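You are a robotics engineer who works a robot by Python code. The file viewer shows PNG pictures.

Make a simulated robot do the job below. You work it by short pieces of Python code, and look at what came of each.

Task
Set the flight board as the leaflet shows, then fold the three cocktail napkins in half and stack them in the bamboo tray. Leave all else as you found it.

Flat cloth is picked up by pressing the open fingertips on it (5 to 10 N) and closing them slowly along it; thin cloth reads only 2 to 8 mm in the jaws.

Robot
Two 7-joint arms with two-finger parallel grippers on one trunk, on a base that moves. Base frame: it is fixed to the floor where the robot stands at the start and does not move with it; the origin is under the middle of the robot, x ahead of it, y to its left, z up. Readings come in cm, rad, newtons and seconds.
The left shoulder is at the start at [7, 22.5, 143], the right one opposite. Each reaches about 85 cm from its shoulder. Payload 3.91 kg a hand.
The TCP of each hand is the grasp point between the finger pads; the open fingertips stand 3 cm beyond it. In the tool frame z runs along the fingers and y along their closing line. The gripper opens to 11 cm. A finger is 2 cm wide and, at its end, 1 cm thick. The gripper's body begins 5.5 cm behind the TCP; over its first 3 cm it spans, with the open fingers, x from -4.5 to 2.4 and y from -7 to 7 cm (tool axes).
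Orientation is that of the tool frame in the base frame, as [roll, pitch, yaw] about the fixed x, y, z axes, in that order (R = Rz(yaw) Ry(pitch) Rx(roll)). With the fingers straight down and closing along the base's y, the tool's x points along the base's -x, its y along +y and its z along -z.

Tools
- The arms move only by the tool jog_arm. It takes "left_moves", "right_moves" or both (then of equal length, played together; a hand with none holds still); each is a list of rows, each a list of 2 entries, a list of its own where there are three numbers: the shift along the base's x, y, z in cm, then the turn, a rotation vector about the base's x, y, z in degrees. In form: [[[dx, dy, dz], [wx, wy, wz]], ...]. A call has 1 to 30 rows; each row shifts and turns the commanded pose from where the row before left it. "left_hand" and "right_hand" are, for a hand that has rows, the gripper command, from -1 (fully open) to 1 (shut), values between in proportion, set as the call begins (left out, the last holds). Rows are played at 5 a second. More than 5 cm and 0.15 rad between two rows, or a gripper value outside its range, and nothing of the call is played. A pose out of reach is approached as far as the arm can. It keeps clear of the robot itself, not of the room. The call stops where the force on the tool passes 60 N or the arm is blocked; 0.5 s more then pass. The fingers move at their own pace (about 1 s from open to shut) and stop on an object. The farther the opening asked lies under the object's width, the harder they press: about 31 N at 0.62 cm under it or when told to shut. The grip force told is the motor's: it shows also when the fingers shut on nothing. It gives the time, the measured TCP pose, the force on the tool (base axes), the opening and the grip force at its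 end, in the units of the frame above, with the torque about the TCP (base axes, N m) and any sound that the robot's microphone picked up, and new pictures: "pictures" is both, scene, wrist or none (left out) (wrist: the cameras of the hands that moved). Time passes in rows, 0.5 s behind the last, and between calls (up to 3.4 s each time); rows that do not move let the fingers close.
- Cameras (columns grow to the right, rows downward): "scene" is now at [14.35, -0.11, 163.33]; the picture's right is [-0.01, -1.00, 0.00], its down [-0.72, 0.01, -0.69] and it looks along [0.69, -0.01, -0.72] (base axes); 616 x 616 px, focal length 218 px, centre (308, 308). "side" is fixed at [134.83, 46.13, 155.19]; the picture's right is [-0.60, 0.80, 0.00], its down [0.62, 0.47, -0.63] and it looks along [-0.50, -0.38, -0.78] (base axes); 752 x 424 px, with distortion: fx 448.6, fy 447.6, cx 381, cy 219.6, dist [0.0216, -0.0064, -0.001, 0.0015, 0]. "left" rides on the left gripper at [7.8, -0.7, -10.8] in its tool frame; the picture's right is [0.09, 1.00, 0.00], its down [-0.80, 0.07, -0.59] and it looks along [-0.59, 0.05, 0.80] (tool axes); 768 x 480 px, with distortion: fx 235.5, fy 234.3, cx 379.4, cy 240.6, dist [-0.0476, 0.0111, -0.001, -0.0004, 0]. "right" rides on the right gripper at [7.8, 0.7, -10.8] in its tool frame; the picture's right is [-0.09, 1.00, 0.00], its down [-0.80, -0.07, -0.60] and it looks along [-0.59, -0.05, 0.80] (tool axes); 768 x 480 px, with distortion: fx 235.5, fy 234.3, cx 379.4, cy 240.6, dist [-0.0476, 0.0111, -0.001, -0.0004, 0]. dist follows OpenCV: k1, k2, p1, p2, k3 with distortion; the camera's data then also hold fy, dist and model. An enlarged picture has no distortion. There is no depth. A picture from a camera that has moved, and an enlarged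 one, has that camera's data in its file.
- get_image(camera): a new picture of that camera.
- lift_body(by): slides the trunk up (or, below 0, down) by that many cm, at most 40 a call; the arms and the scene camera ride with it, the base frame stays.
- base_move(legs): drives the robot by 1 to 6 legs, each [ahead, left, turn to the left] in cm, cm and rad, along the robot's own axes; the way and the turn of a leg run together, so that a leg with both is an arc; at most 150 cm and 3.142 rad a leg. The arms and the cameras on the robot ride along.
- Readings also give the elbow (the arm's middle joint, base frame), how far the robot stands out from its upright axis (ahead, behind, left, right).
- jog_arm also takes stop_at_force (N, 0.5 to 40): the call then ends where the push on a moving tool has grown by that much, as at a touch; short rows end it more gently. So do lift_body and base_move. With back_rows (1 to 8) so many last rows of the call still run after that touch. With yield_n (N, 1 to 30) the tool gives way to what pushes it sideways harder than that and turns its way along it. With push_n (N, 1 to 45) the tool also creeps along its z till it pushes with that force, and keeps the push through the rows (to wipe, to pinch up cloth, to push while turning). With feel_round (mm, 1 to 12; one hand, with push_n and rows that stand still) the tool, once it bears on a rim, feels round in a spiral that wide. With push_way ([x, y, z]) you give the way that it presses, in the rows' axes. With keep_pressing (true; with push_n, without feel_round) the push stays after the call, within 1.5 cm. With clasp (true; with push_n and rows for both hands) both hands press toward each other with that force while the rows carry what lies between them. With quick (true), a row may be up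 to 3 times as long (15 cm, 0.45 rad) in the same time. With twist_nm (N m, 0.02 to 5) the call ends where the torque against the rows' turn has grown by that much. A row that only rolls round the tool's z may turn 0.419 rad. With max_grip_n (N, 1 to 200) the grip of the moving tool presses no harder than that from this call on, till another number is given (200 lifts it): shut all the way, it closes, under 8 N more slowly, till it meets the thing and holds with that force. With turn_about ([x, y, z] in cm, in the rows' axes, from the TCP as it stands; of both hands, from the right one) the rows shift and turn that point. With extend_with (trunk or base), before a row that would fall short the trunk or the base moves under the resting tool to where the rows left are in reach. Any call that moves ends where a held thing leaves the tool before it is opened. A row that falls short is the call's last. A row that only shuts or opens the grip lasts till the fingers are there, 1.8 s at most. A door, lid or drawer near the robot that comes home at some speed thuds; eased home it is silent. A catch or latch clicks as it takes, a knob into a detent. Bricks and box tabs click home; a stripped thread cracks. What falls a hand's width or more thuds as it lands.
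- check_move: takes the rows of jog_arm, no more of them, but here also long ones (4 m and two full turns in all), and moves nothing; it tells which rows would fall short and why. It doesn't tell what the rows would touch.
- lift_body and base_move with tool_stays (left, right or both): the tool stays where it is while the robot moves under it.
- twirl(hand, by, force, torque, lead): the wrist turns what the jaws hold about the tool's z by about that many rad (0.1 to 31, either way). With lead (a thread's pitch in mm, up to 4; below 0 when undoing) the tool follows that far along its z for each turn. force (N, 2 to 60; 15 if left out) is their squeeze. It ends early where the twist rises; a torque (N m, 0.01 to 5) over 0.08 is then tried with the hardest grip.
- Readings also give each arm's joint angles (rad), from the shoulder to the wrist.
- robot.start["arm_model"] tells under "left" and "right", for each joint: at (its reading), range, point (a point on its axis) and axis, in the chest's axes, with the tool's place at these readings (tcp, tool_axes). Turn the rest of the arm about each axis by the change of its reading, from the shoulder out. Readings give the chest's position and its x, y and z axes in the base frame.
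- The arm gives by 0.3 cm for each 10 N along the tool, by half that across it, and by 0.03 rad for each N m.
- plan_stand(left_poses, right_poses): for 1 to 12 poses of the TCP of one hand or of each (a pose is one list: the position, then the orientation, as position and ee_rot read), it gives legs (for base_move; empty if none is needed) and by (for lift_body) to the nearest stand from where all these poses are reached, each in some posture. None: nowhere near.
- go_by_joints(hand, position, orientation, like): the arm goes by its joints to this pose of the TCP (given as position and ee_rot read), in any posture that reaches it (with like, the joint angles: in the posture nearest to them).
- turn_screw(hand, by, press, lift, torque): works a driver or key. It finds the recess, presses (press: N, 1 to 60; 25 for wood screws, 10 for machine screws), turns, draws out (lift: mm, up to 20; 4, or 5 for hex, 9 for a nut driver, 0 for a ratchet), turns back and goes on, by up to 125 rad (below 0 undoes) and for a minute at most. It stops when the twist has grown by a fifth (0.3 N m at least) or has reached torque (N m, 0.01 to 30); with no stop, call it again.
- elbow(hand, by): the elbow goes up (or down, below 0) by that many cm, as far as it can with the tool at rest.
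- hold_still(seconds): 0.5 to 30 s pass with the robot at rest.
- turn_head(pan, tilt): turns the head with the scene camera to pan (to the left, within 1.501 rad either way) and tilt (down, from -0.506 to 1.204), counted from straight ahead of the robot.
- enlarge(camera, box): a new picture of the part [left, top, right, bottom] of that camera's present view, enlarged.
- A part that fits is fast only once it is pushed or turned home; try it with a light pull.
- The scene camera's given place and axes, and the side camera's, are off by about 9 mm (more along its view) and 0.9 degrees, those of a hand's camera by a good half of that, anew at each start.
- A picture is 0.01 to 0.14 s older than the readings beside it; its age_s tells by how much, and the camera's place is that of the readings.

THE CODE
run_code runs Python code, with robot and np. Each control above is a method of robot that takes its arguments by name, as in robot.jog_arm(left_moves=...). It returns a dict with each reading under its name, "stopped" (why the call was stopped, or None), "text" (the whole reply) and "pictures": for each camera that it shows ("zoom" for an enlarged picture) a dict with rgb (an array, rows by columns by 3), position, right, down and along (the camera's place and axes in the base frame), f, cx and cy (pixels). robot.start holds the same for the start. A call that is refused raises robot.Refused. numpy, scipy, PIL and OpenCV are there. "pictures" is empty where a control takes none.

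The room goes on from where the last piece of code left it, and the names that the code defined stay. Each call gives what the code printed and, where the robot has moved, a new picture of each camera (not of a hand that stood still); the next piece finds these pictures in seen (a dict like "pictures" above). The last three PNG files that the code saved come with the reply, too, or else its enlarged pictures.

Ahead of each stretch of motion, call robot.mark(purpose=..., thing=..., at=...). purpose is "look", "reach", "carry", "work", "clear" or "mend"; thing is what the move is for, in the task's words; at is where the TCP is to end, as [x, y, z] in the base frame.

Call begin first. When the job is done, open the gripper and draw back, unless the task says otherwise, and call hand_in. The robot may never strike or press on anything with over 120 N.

Request:
begin()

```text
The code runs in /workdir/runs/start0.
time: 0.0
left_position: [41.17, 16.43, 94.42]
left_ee_rot: [-3.142, -0.003, -3.14]
left_contact_force: [0.0, 0.0, 0.0]
left_torque: [0.0, 0.0, 0.0]
left_width: 11.01
left_grip_force: 0.0
left_joint angles: [-0.113, 0.031, -0.206, 1.759, 0.119, -1.642, 0.093]
left_elbow: [5.5, 23.0, 113.0]
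right_position: [40.85, -17.22, 92.35]
right_ee_rot: [3.142, -0.002, -3.142]
right_contact_force: [0.0, 0.0, 0.0]
right_torque: [0.0, 0.0, 0.0]
right_width: 11.01
right_grip_force: 0.0
right_joint angles: [-0.129, 0.026, -0.182, 1.716, 0.122, -1.581, 0.061]
right_elbow: [5.1, -22.9, 113.0]
trunk travel left (down, up): [-92.5, 1.5]
robot x, y, heading: [0.05, 0.07, -0.001]
stands out: [46.0, 26.0, 28.0, 28.0]
chest position: [0.36, -0.0, 143.02]
chest axes: [[1.0, 0.0, -0.0025], [0.0, 1.0, 0.0], [0.0025, 0.0, 1.0]]
head pan, tilt: [-0.012, 0.803]
at 0 s; pictures: scene, right, left, side
```

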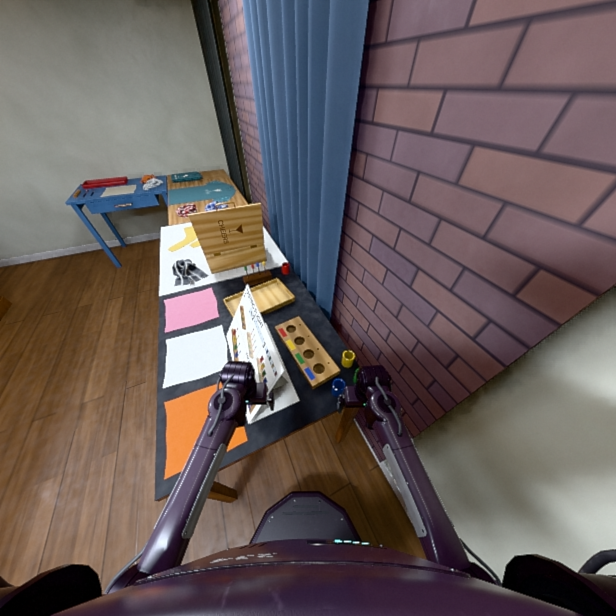

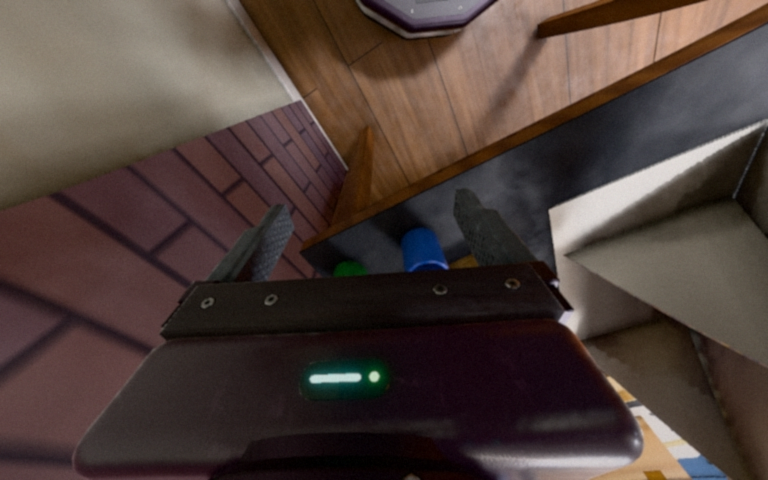

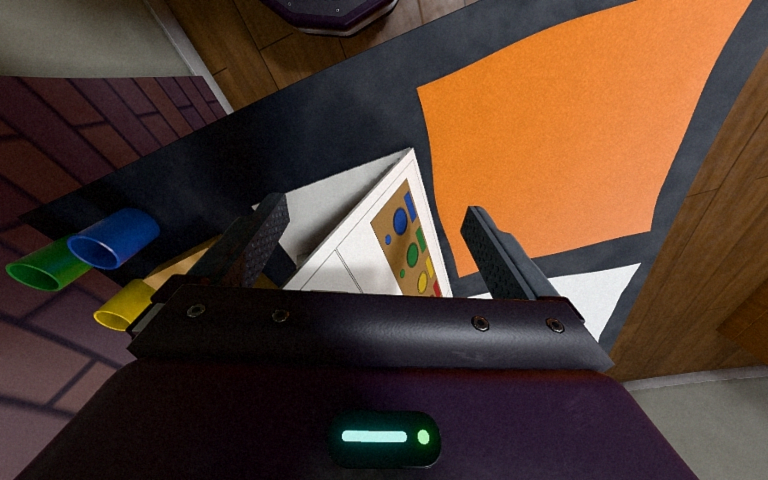

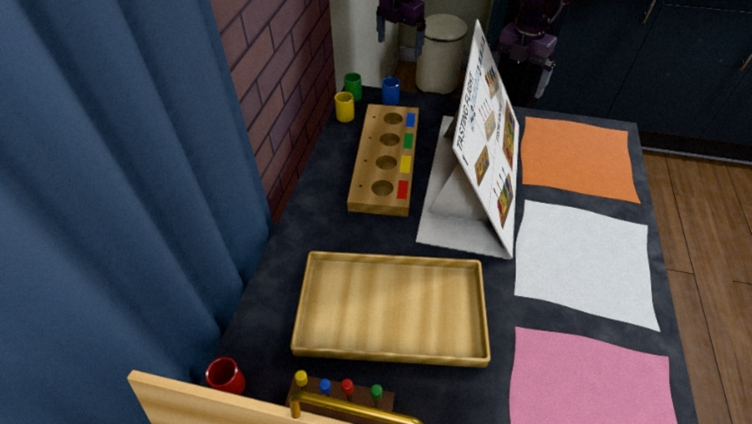

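```python
from PIL import Image
import os
print(os.getcwd())
def save(p,name): Image.fromarray(p['rgb']).save(name)
print(robot.start.keys())
for k,v in robot.start['pictures'].items():
    print(k,{a:b for a,b in v.items() if a!='rgb'})
r=robot.enlarge(camera='side',box=[410,10,570,270]); save(r['pictures']['zoom'],'z1.png'); print(r['text'])
r=robot.enlarge(camera='scene',box=[150,190,390,430]); save(r['pictures']['zoom'],'z2.png')
r=robot.enlarge(camera='side',box=[300,50,460,230]); save(r['pictures']['zoom'],'z3.png')
```

```text
/workdir/runs/start0
dict_keys(['stopped', 'text', 'time', 'left_position', 'left_ee_rot', 'left_contact_force', 'left_torque', 'left_width', 'left_grip_force', 'left_joint angles', 'left_elbow', 'right_position', 'right_ee_rot', 'right_contact_force', 'right_torque', 'right_width', 'right_grip_force', 'right_joint angles', 'right_elbow', 'trunk travel left (down, up)', 'robot x, y, heading', 'stands out', 'chest position', 'chest axes', 'head pan, tilt', 'pictures', 'arm_model'])
scene {'position': array([ 1.4350e+01, -1.1000e-01,  1.6333e+02]), 'right': array([-0.0122, -0.9999,  0.    ]), 'down': array([-0.7209,  0.0088, -0.6929]), 'along': array([ 0.6929, -0.0085, -0.721 ]), 'f': 217.5, 'cx': 308.0, 'cy': 308.0, 'age_s': 0.047}
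right {'position': array([ 33.11, -16.53, 103.13]), 'right': array([ 8.820e-02,  9.961e-01, -9.000e-04]), 'down': array([ 0.8012, -0.0705,  0.5943]), 'along': array([ 0.5919, -0.0531, -0.8043]), 'f': 235.5, 'cx': 379.4, 'cy': 240.6, 'fy': 234.3, 'dist': array([-0.0476,  0.0111, -0.001 , -0.0004,  0.    ]), 'model': 'radial', 'age_s': 0.042}
left {'position': array([ 33.52,  15.69, 105.24]), 'right': array([-0.0898,  0.9959, -0.0016]), 'down': array([0.8025, 0.0733, 0.5921]), 'along': array([ 0.5898,  0.0519, -0.8059]), 'f': 235.5, 'cx': 379.4, 'cy': 240.6, 'fy': 234.3, 'dist': array([-0.0476,  0.0111, -0.001 , -0.0004,  0.    ]), 'model': 'radial', 'age_s': 0.048}
side {'position': array([134.83,  46.13, 155.19]), 'right': array([-0.6036,  0.7973,  0.    ]), 'down': array([ 0.6212,  0.4703, -0.6269]), 'along': array([-0.4998, -0.3784, -0.7791]), 'f': 448.6, 'cx': 381.0, 'cy': 219.6, 'fy': 447.6, 'dist': array([ 0.0216, -0.0064, -0.001 ,  0.0015,  0.    ]), 'model': 'radial', 'age_s': 0.049}
1.62 times; it has an f, cx and cy of its own
at 0 s; pictures: z1.png, z2.png, z3.png
```

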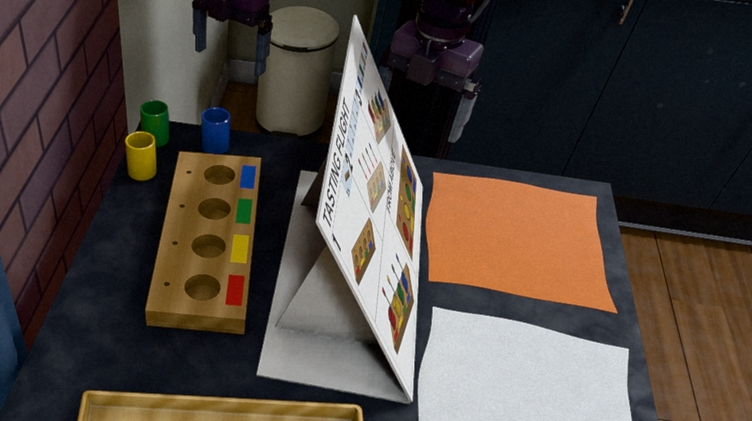

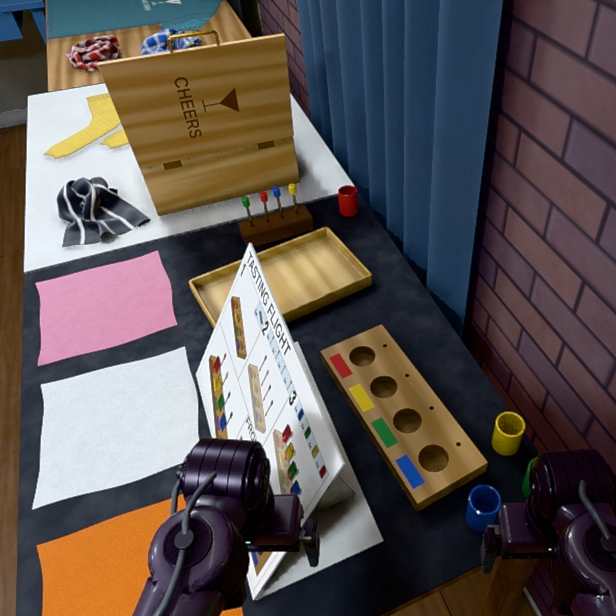

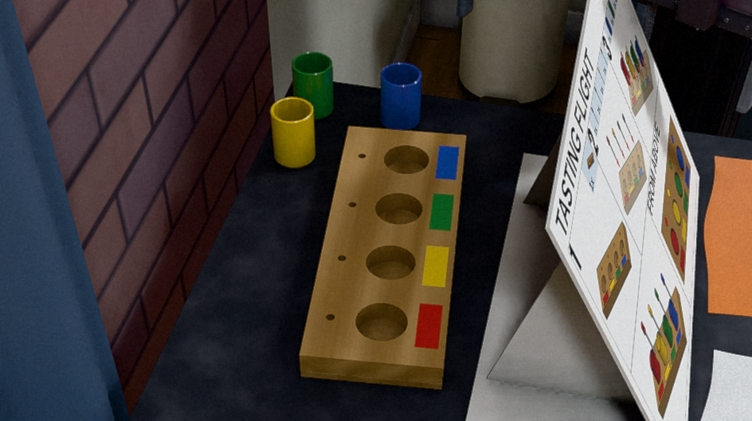

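```python
import cv2
def proj(p,X):
    X=np.atleast_2d(np.array(X,float))-p['position']
    x=X@p['right']/(X@p['along']); y=X@p['down']/(X@p['along'])
    if 'dist' in p and p.get('dist') is not None:
        k1,k2,p1,p2,k3=p['dist']; r2=x*x+y*y
        s=1+k1*r2+k2*r2**2+k3*r2**3
        x,y=x*s+2*p1*x*y+p2*(r2+2*x*x), y*s+p1*(r2+2*y*y)+2*p2*x*y
    return np.c_[p['cx']+p['f']*x,p['cy']+p.get('fy',p['f'])*y]
def ray(p,u,v):
    x=(u-p['cx'])/p['f']; y=(v-p['cy'])/p.get('fy',p['f'])
    if 'dist' in p and p.get('dist') is not None:
        k1,k2,p1,p2,k3=p['dist']; x0,y0=x,y
        for i in range(30):
            r2=x*x+y*y; s=1+k1*r2+k2*r2**2+k3*r2**3
            x=(x0-2*p1*x*y-p2*(r2+2*x*x))/s; y=(y0-p1*(r2+2*y*y)-2*p2*x*y)/s
    d=p['along']+x*p['right']+y*p['down']; return d/np.linalg.norm(d)
def hit(p,u,v,z):
    d=ray(p,u,v); return p['position']+d*(z-p['position'][2])/d[2]
def tri(obs):
    A=np.zeros((3,3));b=np.zeros(3)
    for p,u,v in obs:
        d=ray(p,u,v);M=np.eye(3)-np.outer(d,d);A+=M;b+=M@p['position']
    X=np.linalg.solve(A,b)
    return X,[round(float(np.linalg.norm(np.cross(X-p['position'],ray(p,u,v)))),2) for p,u,v in obs]
def zoom(cam,box,name=None):
    p=robot.enlarge(camera=cam,box=box)['pictures']['zoom']
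    if name: save(p,name)
    return p
S=robot.start['pictures']
for nm,a,b in [('top_l',(247,285),(477,19)),]: pass
za=zoom('side',[425,15,550,85],'z1.png')
zb=zoom('side',[425,70,550,140],'z2.png')
zc=zoom('scene',[205,280,305,380],'z3.png')
print({a:b for a,b in za.items() if a!='rgb'})
print({a:b for a,b in zc.items() if a!='rgb'})
print(tri([(S['scene'],247.5,285),(S['side'],452,148)]))
print(tri([(S['scene'],285,370),(S['side'],477,19)]))
print(tri([(S['scene'],249,423),(S['side'],519,123)]))
print(tri([(S['scene'],164,297),(S['side'],519,123)]))
print(tri([(S['scene'],219,317),(S['side'],516,327)]))
print(tri([(S['scene'],222,325),(S['side'],515,294)]))
print(tri([(S['scene'],163,387),(S['side'],647,224)]))
print(tri([(S['scene'],165,402),(S['side'],640,202)]))
print(tri([(S['scene'],164,480),(S['side'],627,131),(S['left'],752,0)]))
```

```text
{'position': array([134.83,  46.13, 155.19]), 'right': array([-0.6036,  0.7973,  0.    ]), 'down': array([ 0.6212,  0.4703, -0.6269]), 'along': array([-0.4998, -0.3784, -0.7791]), 'f': 2698.9, 'cx': -260.0, 'cy': 1226.3, 'age_s': 0.049}
{'position': array([ 1.4350e+01, -1.1000e-01,  1.6333e+02]), 'right': array([-0.0122, -0.9999,  0.    ]), 'down': array([-0.7209,  0.0088, -0.6929]), 'along': array([ 0.6929, -0.0085, -0.721 ]), 'f': 1339.9, 'cx': 634.5, 'cy': 172.5, 'age_s': 0.047}
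(array([ 83.73886011,  23.04590234, 105.50071752]), [0.93, 0.93])
(array([ 45.28739963,   5.48618443, 105.75628641]), [0.72, 0.72])
(array([38.82285194, 19.48780251, 79.93750739]), [0.95, 0.95])
(array([ 71.30713337,  37.67238706, 111.82522976]), [10.13, 10.13])
(array([90.37527021, 44.62503636, 78.19363184]), [0.8, 0.8])
(array([84.53742005, 41.39264785, 78.71328488]), [0.8, 0.8])
(array([52.34131946, 56.01359746, 79.39535296]), [0.82, 0.82])
(array([46.59881959, 52.84691391, 79.12385203]), [0.8, 0.8])
(array([24.90553682, 42.94600653, 79.76468164]), [1.98, 1.23, 1.83])
at 0 s; pictures: z1.png, z2.png, z3.png
```

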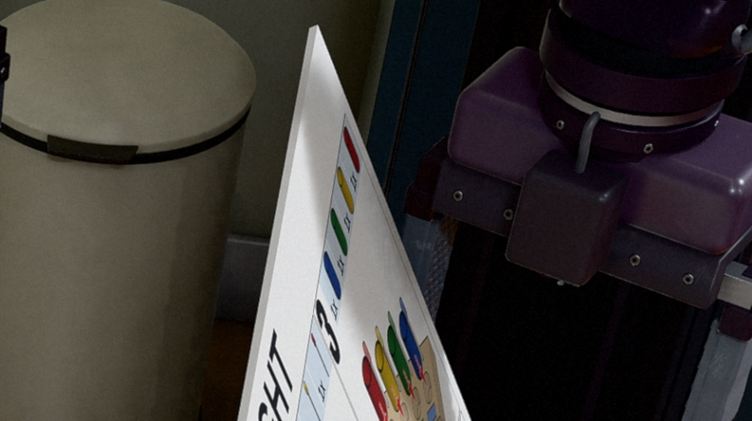

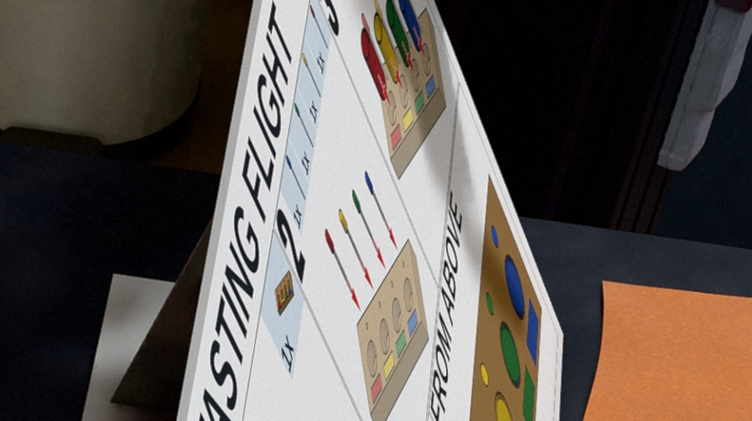

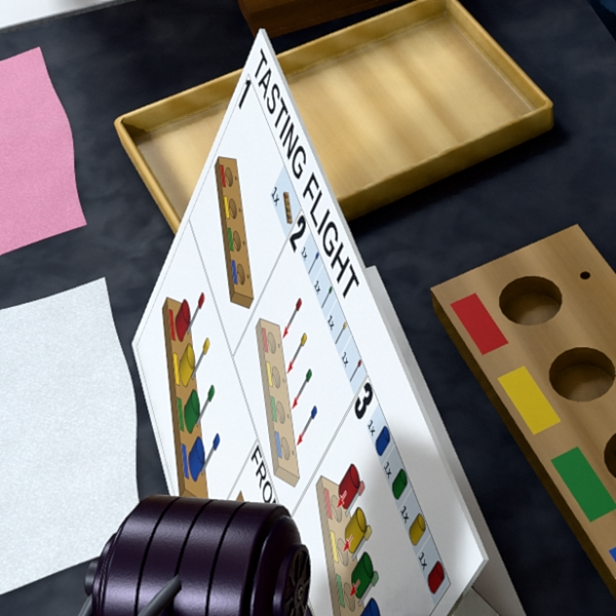

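```python
def mosaic(pics,O,U,V,W,H):
    # O: top-left 3D, U: across, V: down
    g=np.stack(np.meshgrid((np.arange(W)+.5)/W,(np.arange(H)+.5)/H),-1).reshape(-1,2)
    X=O+g[:,:1]*U+g[:,1:]*V
    out=np.zeros((H,W,3),np.uint8)
    for p in pics:
        uv=proj(p,X).reshape(H,W,2).astype(np.float32)
        h,w=p['rgb'].shape[:2]
        front=((X-p['position'])@p['along']>0).reshape(H,W)
        m=(uv[...,0]>1)&(uv[...,0]<w-2)&(uv[...,1]>1)&(uv[...,1]<h-2)&front
        im=cv2.remap(p['rgb'],uv[...,0]-.0,uv[...,1]-.0,cv2.INTER_CUBIC)
        out[m]=im[m]
    return out
zs=[zoom('side',[425,y,550,y+70]) for y in (15,75,135,195)]
TL=np.array([83.74,23.05,105.5]);TR=np.array([45.29,5.49,105.76]);BR=np.array([38.82,19.49,79.94])
U=TR-TL;V=BR-TR
Image.fromarray(mosaic(zs,TL-0.05*U-0.08*V,U*1.1,V*1.16,1400,1000)).save('z1.png')
zs2=[zoom('scene',[205,y,305,y+100]) for y in (275,335)]
Image.fromarray(mosaic(zs2,TL-0.05*U-0.08*V,U*1.1,V*1.16,1400,1000)).save('z2.png')
```

```text
at 0 s; pictures: z1.png, z2.png
```

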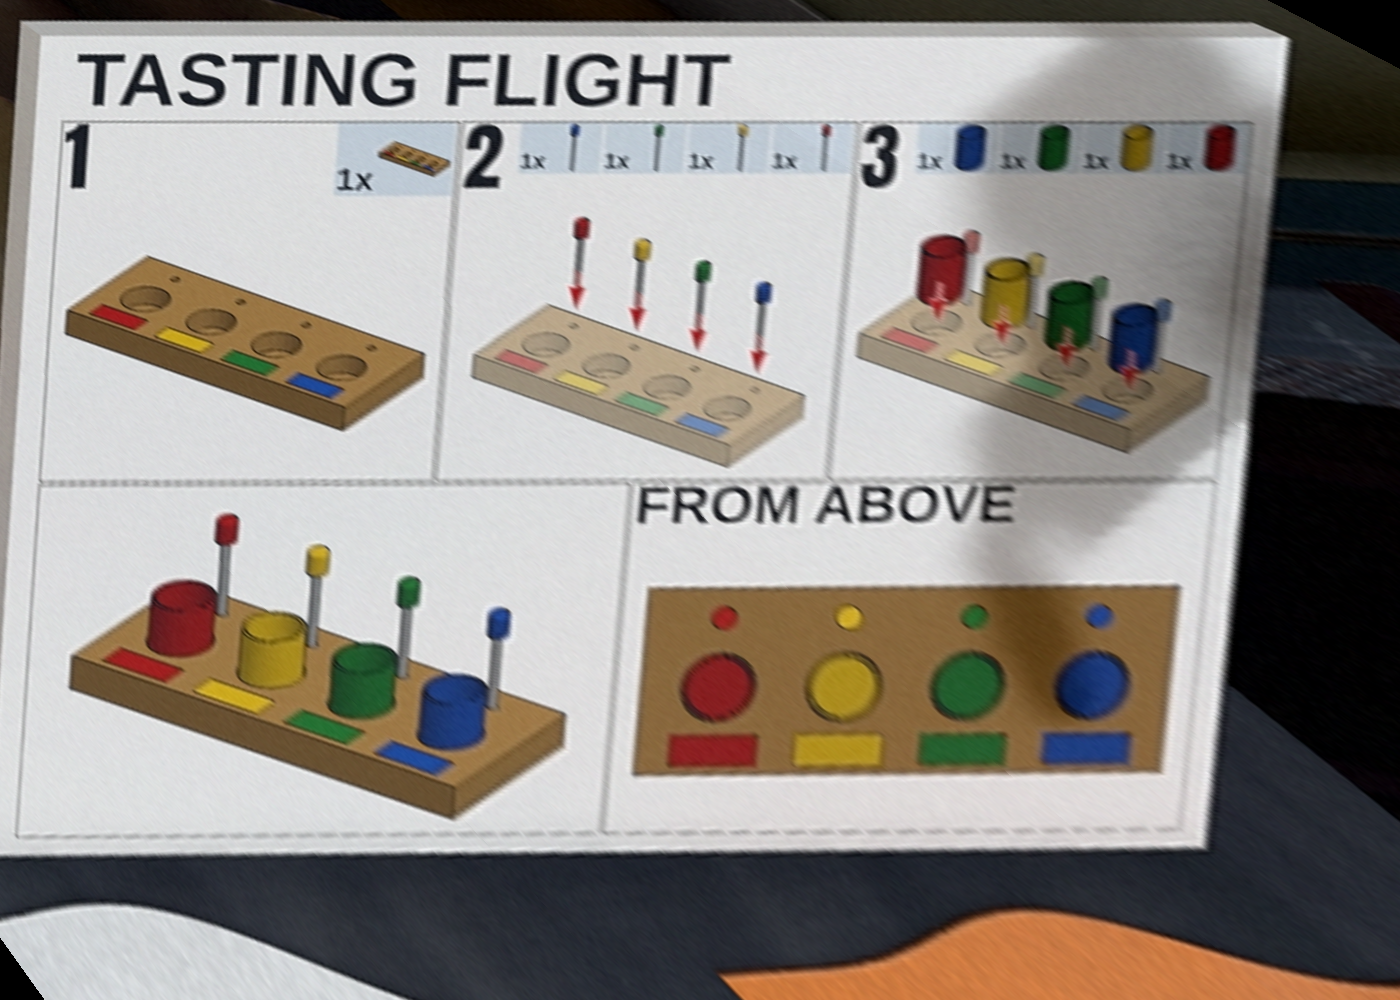

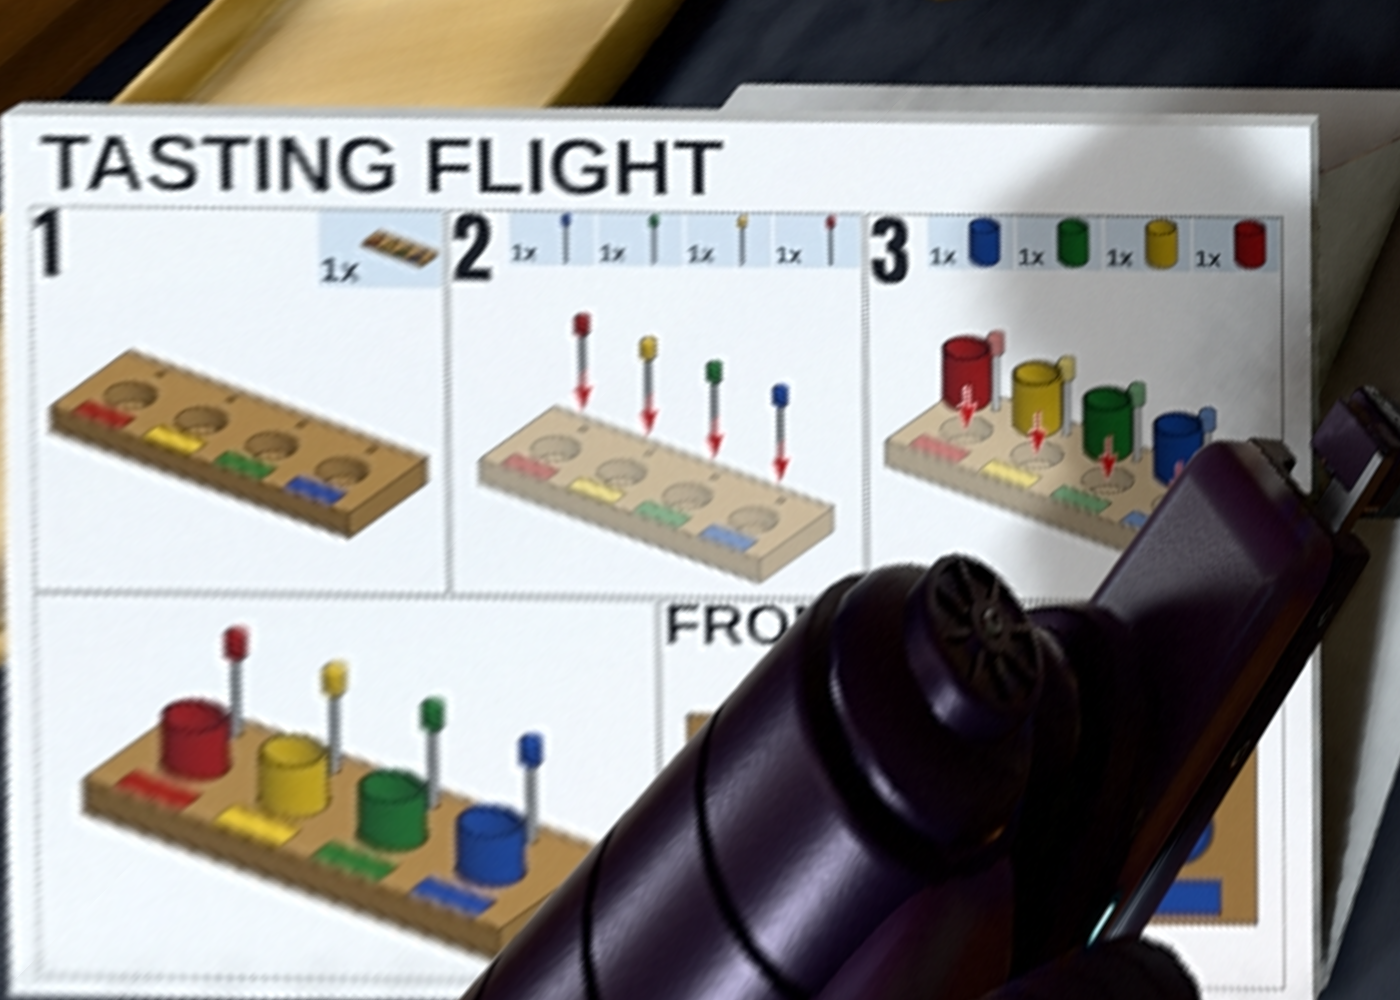

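```python
zp=zoom('side',[190,340,440,424],'z1.png')
zq=zoom('scene',[225,235,305,315],'z2.png')
# top view
def topview(pics,x0,x1,y0,y1,z,s=8):
    O=np.array([x1,y1,z]);U=np.array([0,y0-y1,0.]);V=np.array([x0-x1,0,0.])
    im=mosaic(pics,O,U,V,int((y1-y0)*s),int((x1-x0)*s)).copy()
    for x in range(int(np.ceil(x0/10))*10,int(x1)+1,10):
        r=int((x1-x)*s);cv2.line(im,(0,r),(im.shape[1],r),(0,255,255),1);cv2.putText(im,str(x),(2,r-2),0,0.45,(255,255,0),1)
    for y in range(int(np.ceil(y0/10))*10,int(y1)+1,10):
        c=int((y1-y)*s);cv2.line(im,(c,0),(c,im.shape[0]),(0,255,255),1);cv2.putText(im,str(y),(c+2,12),0,0.45,(255,255,0),1)
    return im
zsc=[zoom('scene',[x,y,x+160,y+160]) for x in (130,280) for y in (200,350)]
Image.fromarray(topview([S['scene']]+zsc,10,160,-50,100,79,7)).save('z3.png')
```

```text
at 0 s; pictures: z1.png, z2.png, z3.png
```

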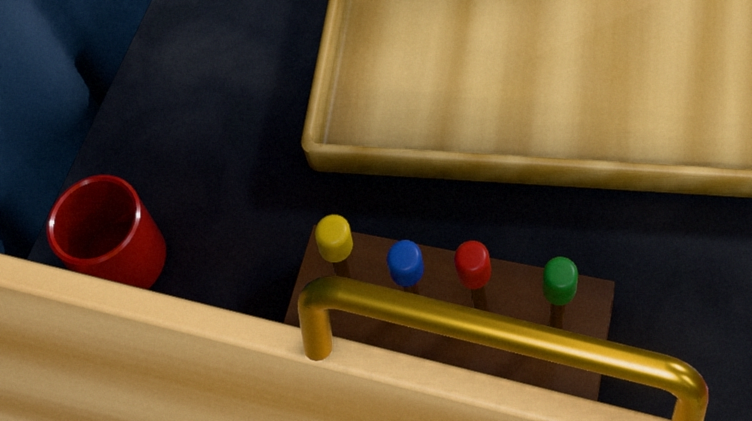

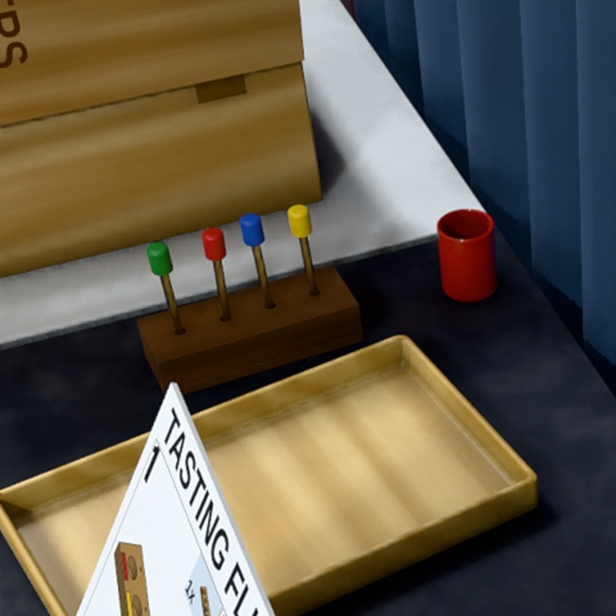

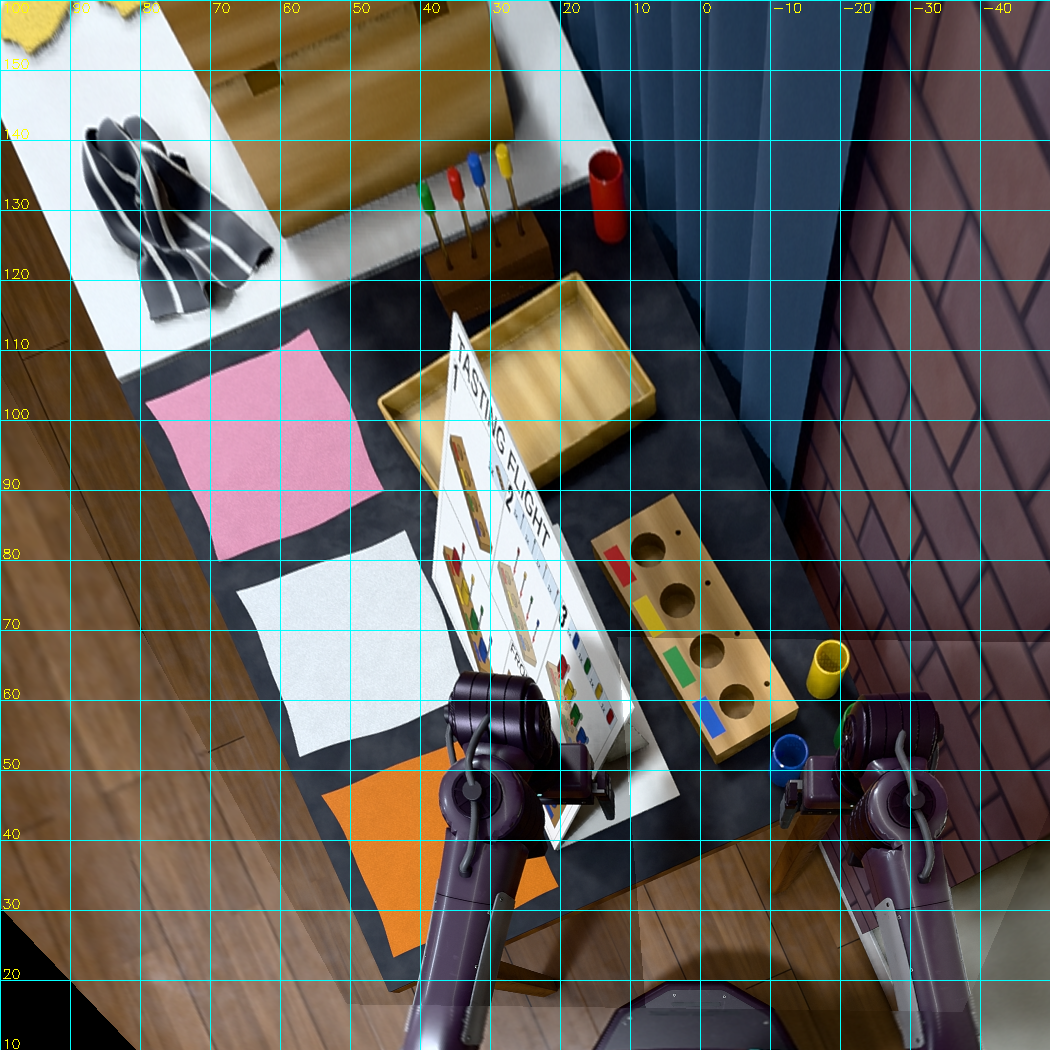

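```python
import pprint
pprint.pprint(robot.start['arm_model'],width=160)
print(robot.start['text'])
zoom('scene',[170,190,310,330],'z1.png')
zoom('side',[100,250,420,424],'z2.png')
zoom('side',[300,0,752,250],'z3.png')
```

```text
{'left': {'at': [-0.11345, 0.03142, -0.20612, 1.75859, 0.11816, -1.64235, 0.09285],
          'axis': [[0.0, -1.0, 0.0],
                   [0.9938, 0.0, -0.1107],
                   [0.1107, -0.0314, 0.9934],
                   [-0.2069, -0.9783, -0.0079],
                   [-0.0727, 0.0073, 0.9973],
                   [-0.0904, -0.9959, 0.0007],
                   [-0.0014, 0.0009, 1.0]],
          'point': [[6.64, 15.5, 0.04],
                    [6.64, 22.5, 0.04],
                    [5.64, 22.79, -8.9],
                    [5.26, 23.04, -29.99],
                    [33.22, 17.12, -29.92],
                    [40.67, 16.45, -29.37],
                    [40.67, 16.44, -34.87]],
          'range': [[-1.15192, 2.96706],
                    [-0.40143, 2.56563],
                    [-2.56563, 2.56563],
                    [0.03491, 2.51327],
                    [-1.46608, 1.46608],
                    [-2.00713, 2.00713],
                    [-3.00197, 3.00197]],
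          'slides': [False, False, False, False, False, False, False],
          'tcp': [40.69, 16.43, -48.37],
          'tool_axes': [[-1.0, -0.0023, -0.0014], [-0.0023, 1.0, -0.0009], [0.0014, -0.0009, -1.0]]},
 'right': {'at': [-0.12985, 0.02548, -0.18221, 1.71514, 0.12217, -1.58144, 0.06161],
           'axis': [[0.0, -1.0, 0.0],
                    [-0.9919, 0.0, 0.1269],
                    [-0.1269, -0.0255, -0.9916],
                    [0.183, -0.9831, 0.0018],
                    [0.0147, 0.0009, -0.9999],
                    [0.0618, -0.9981, 0.0],
                    [0.004, 0.0002, -1.0]],
           'point': [[6.64, -15.5, 0.04],
                     [6.64, -22.5, 0.04],
                     [5.5, -22.73, -8.89],
                     [4.78, -22.9, -29.97],
                     [32.83, -17.68, -31.55],
                     [40.31, -17.22, -31.44],
                     [40.34, -17.22, -36.94]],
           'range': [[-1.15192, 2.96706],
                     [-0.40143, 2.56563],
                     [-2.56563, 2.56563],
                     [0.03491, 2.51327],
                     [-1.46608, 1.46608],
                     [-2.00713, 2.00713],
                     [-3.00197, 3.00197]],
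           'slides': [False, False, False, False, False, False, False],
           'tcp': [40.39, -17.22, -50.44],
           'tool_axes': [[-1.0, -0.0001, -0.004], [-0.0001, 1.0, 0.0002], [0.004, 0.0002, -1.0]]}}
time: 0.0
left_position: [41.17, 16.43, 94.42]
left_ee_rot: [-3.142, -0.003, -3.14]
left_contact_force: [0.0, 0.0, 0.0]
left_torque: [0.0, 0.0, 0.0]
left_width: 11.01
left_grip_force: 0.0
left_joint angles: [-0.113, 0.031, -0.206, 1.759, 0.119, -1.642, 0.093]
left_elbow: [5.5, 23.0, 113.0]
right_position: [40.85, -17.22, 92.35]
right_ee_rot: [3.142, -0.002, -3.142]
right_contact_force: [0.0, 0.0, 0.0]
right_torque: [0.0, 0.0, 0.0]
right_width: 11.01
right_grip_force: 0.0
right_joint angles: [-0.129, 0.026, -0.182, 1.716, 0.122, -1.581, 0.061]
right_elbow: [5.1, -22.9, 113.0]
trunk travel left (down, up): [-92.5, 1.5]
robot x, y, heading: [0.05, 0.07, -0.001]
stands out: [46.0, 26.0, 28.0, 28.0]
chest position: [0.36, -0.0, 143.02]
chest axes: [[1.0, 0.0, -0.0025], [0.0, 1.0, 0.0], [0.0025, 0.0, 1.0]]
head pan, tilt: [-0.012, 0.803]
at 0 s; pictures: z1.png, z2.png, z3.png
```

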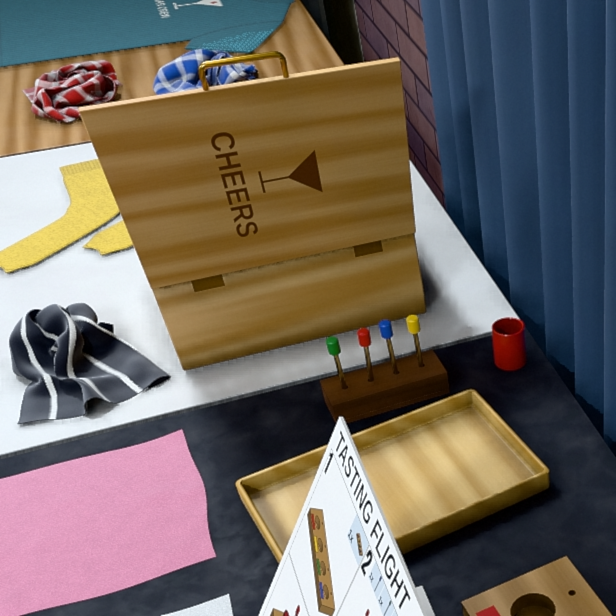

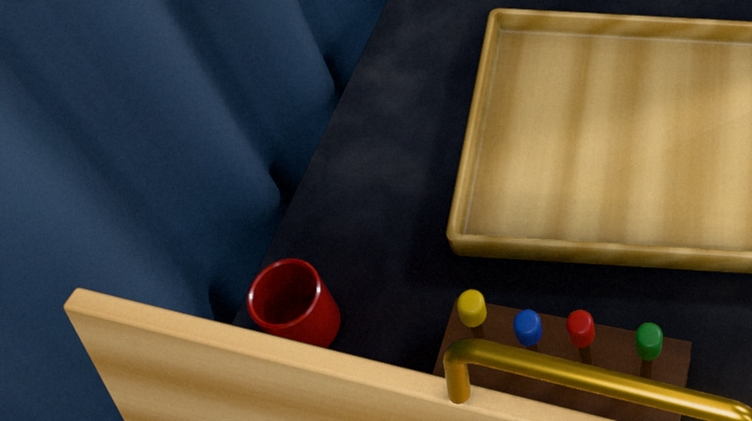

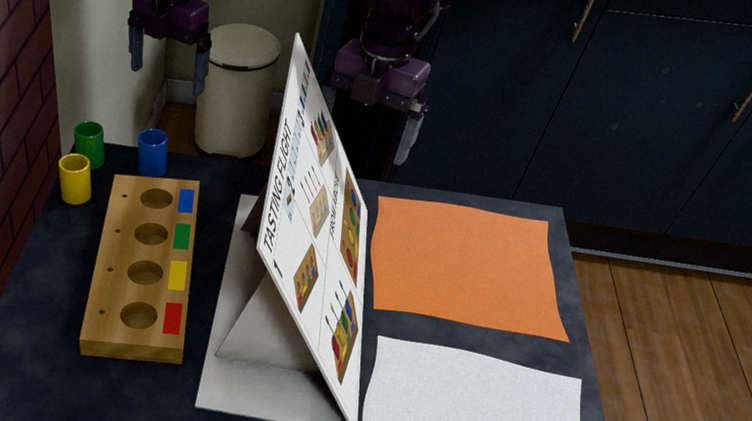

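```python
def up(p,name,s=2,grid=None):
    im=cv2.resize(p['rgb'],None,fx=s,fy=s,interpolation=cv2.INTER_CUBIC)
    Image.fromarray(im).save(name)
A1=zoom('scene',[270,305,372,407]); B1=zoom('side',[310,65,435,135]); B2=zoom('side',[320,145,445,215])
save(A1,'z1.png');save(B1,'z2.png');save(B2,'z3.png')
```

```text
at 0 s; pictures: z1.png, z2.png, z3.png
```

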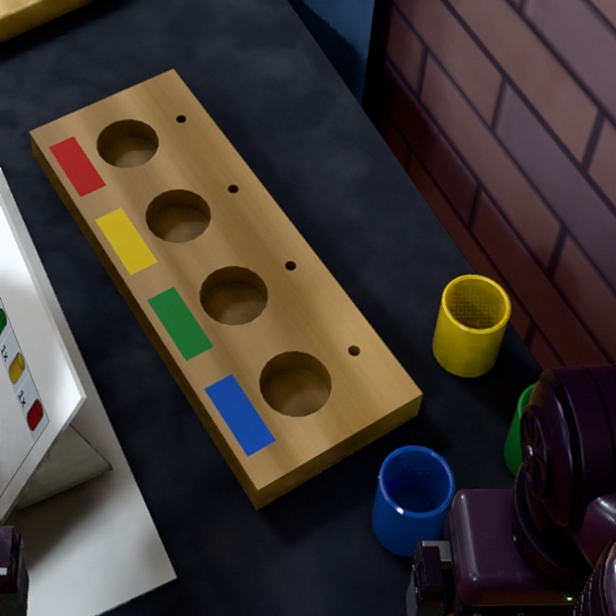

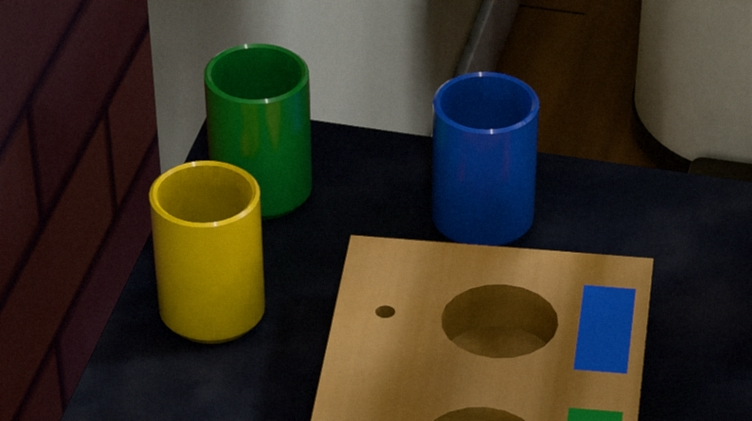

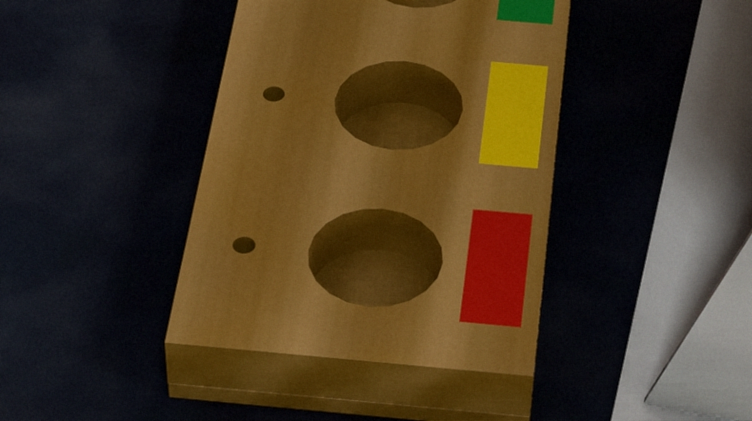

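```python
A2=zoom('scene',[235,250,295,310]); B3=zoom('side',[275,354,400,424]); B4=zoom('side',[190,340,315,410])
save(A2,'z1.png');save(B3,'z2.png');save(B4,'z3.png')
```

```text
at 0 s; pictures: z1.png, z2.png, z3.png
```

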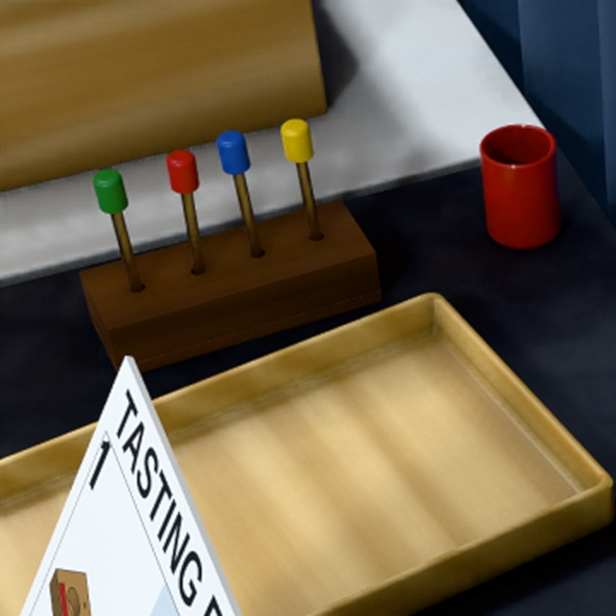

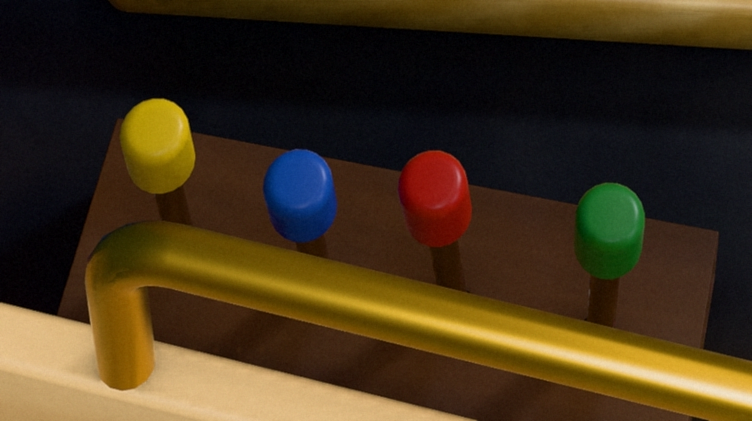

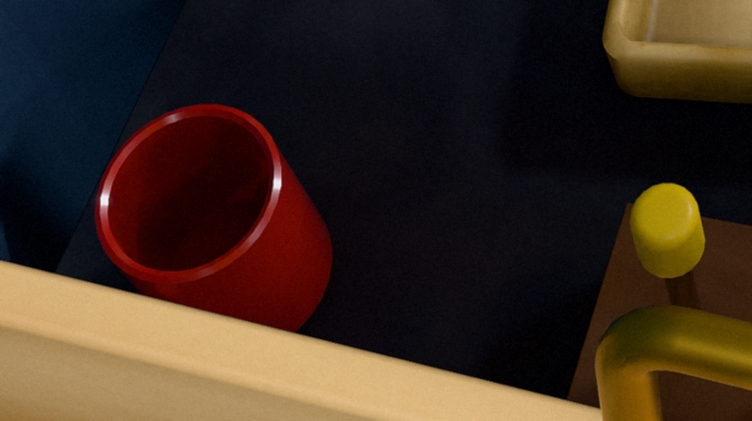

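```python
A3=zoom('scene',[140,280,260,400]); A4=zoom('scene',[140,385,260,505]); B5=zoom('side',[490,100,690,215]); 
save(A3,'z1.png');save(A4,'z2.png');save(B5,'z3.png')
```

```text
at 0 s; pictures: z1.png, z2.png, z3.png
```

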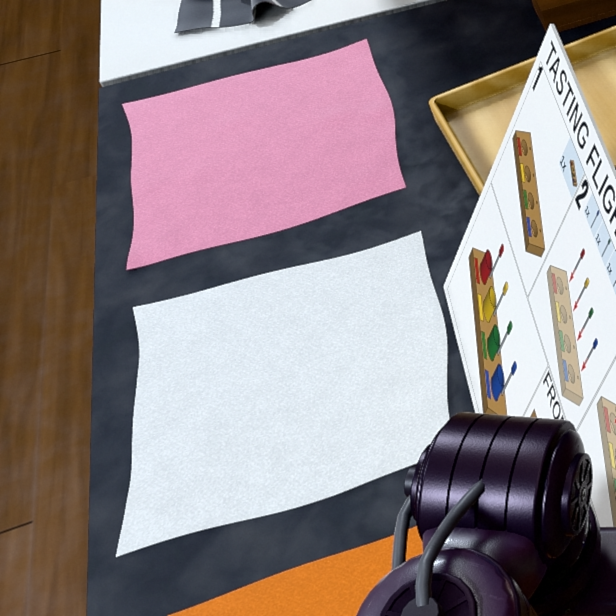

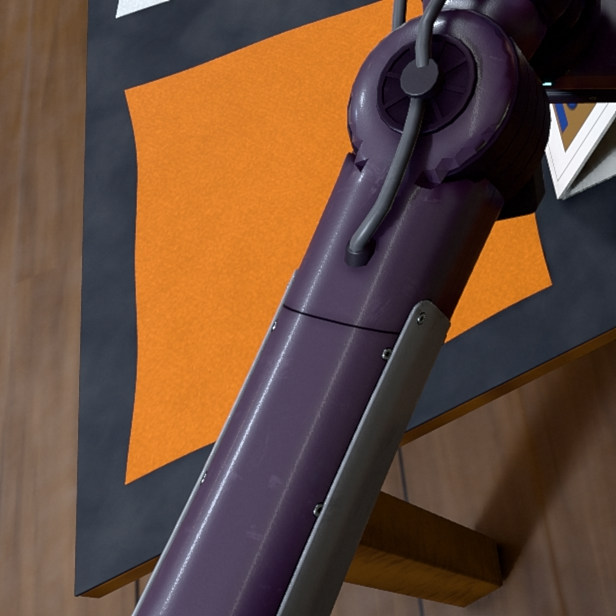

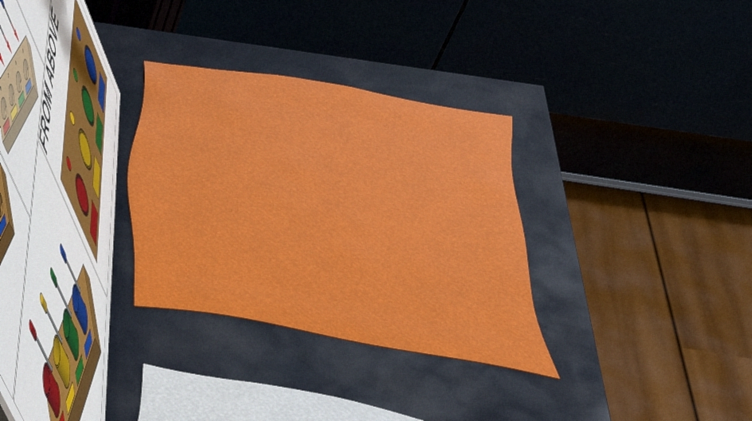

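```python
L1=zoom('left',[0,170,280,345]); L2=zoom('left',[390,70,710,290]); B6=zoom('side',[490,190,700,424]); 
save(L1,'z1.png');save(L2,'z2.png');save(B6,'z3.png')
```

```text
at 0 s; pictures: z1.png, z2.png, z3.png
```

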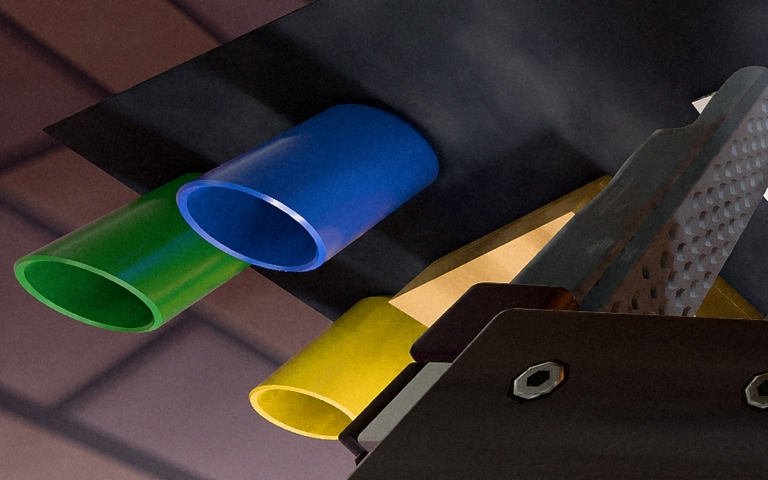

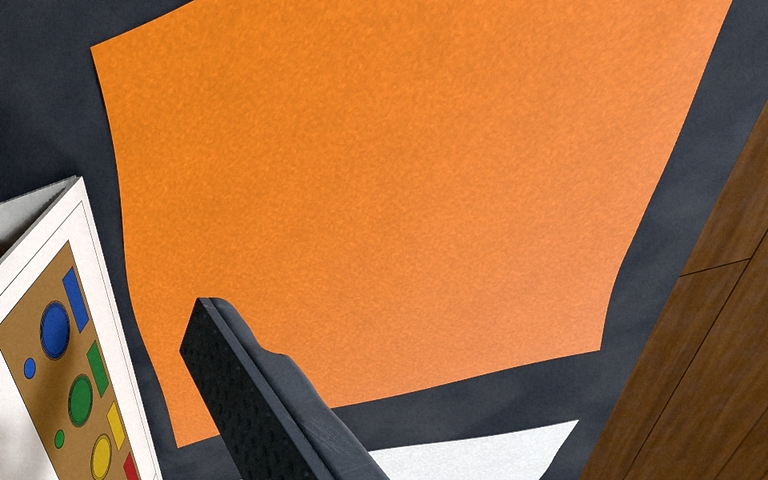

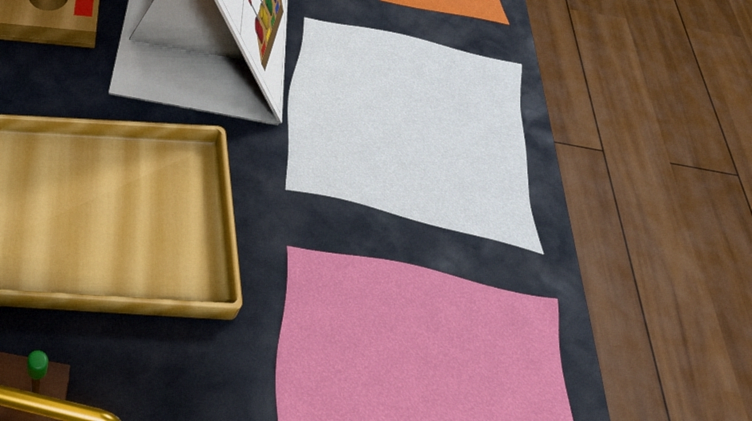

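```python
R1=zoom('right',[260,170,600,290]); B7=zoom('side',[360,0,570,118]); A5=zoom('scene',[185,195,287,297]); 
save(R1,'z1.png');save(B7,'z2.png');save(A5,'z3.png')
```

```text
at 0 s; pictures: z1.png, z2.png, z3.png
```

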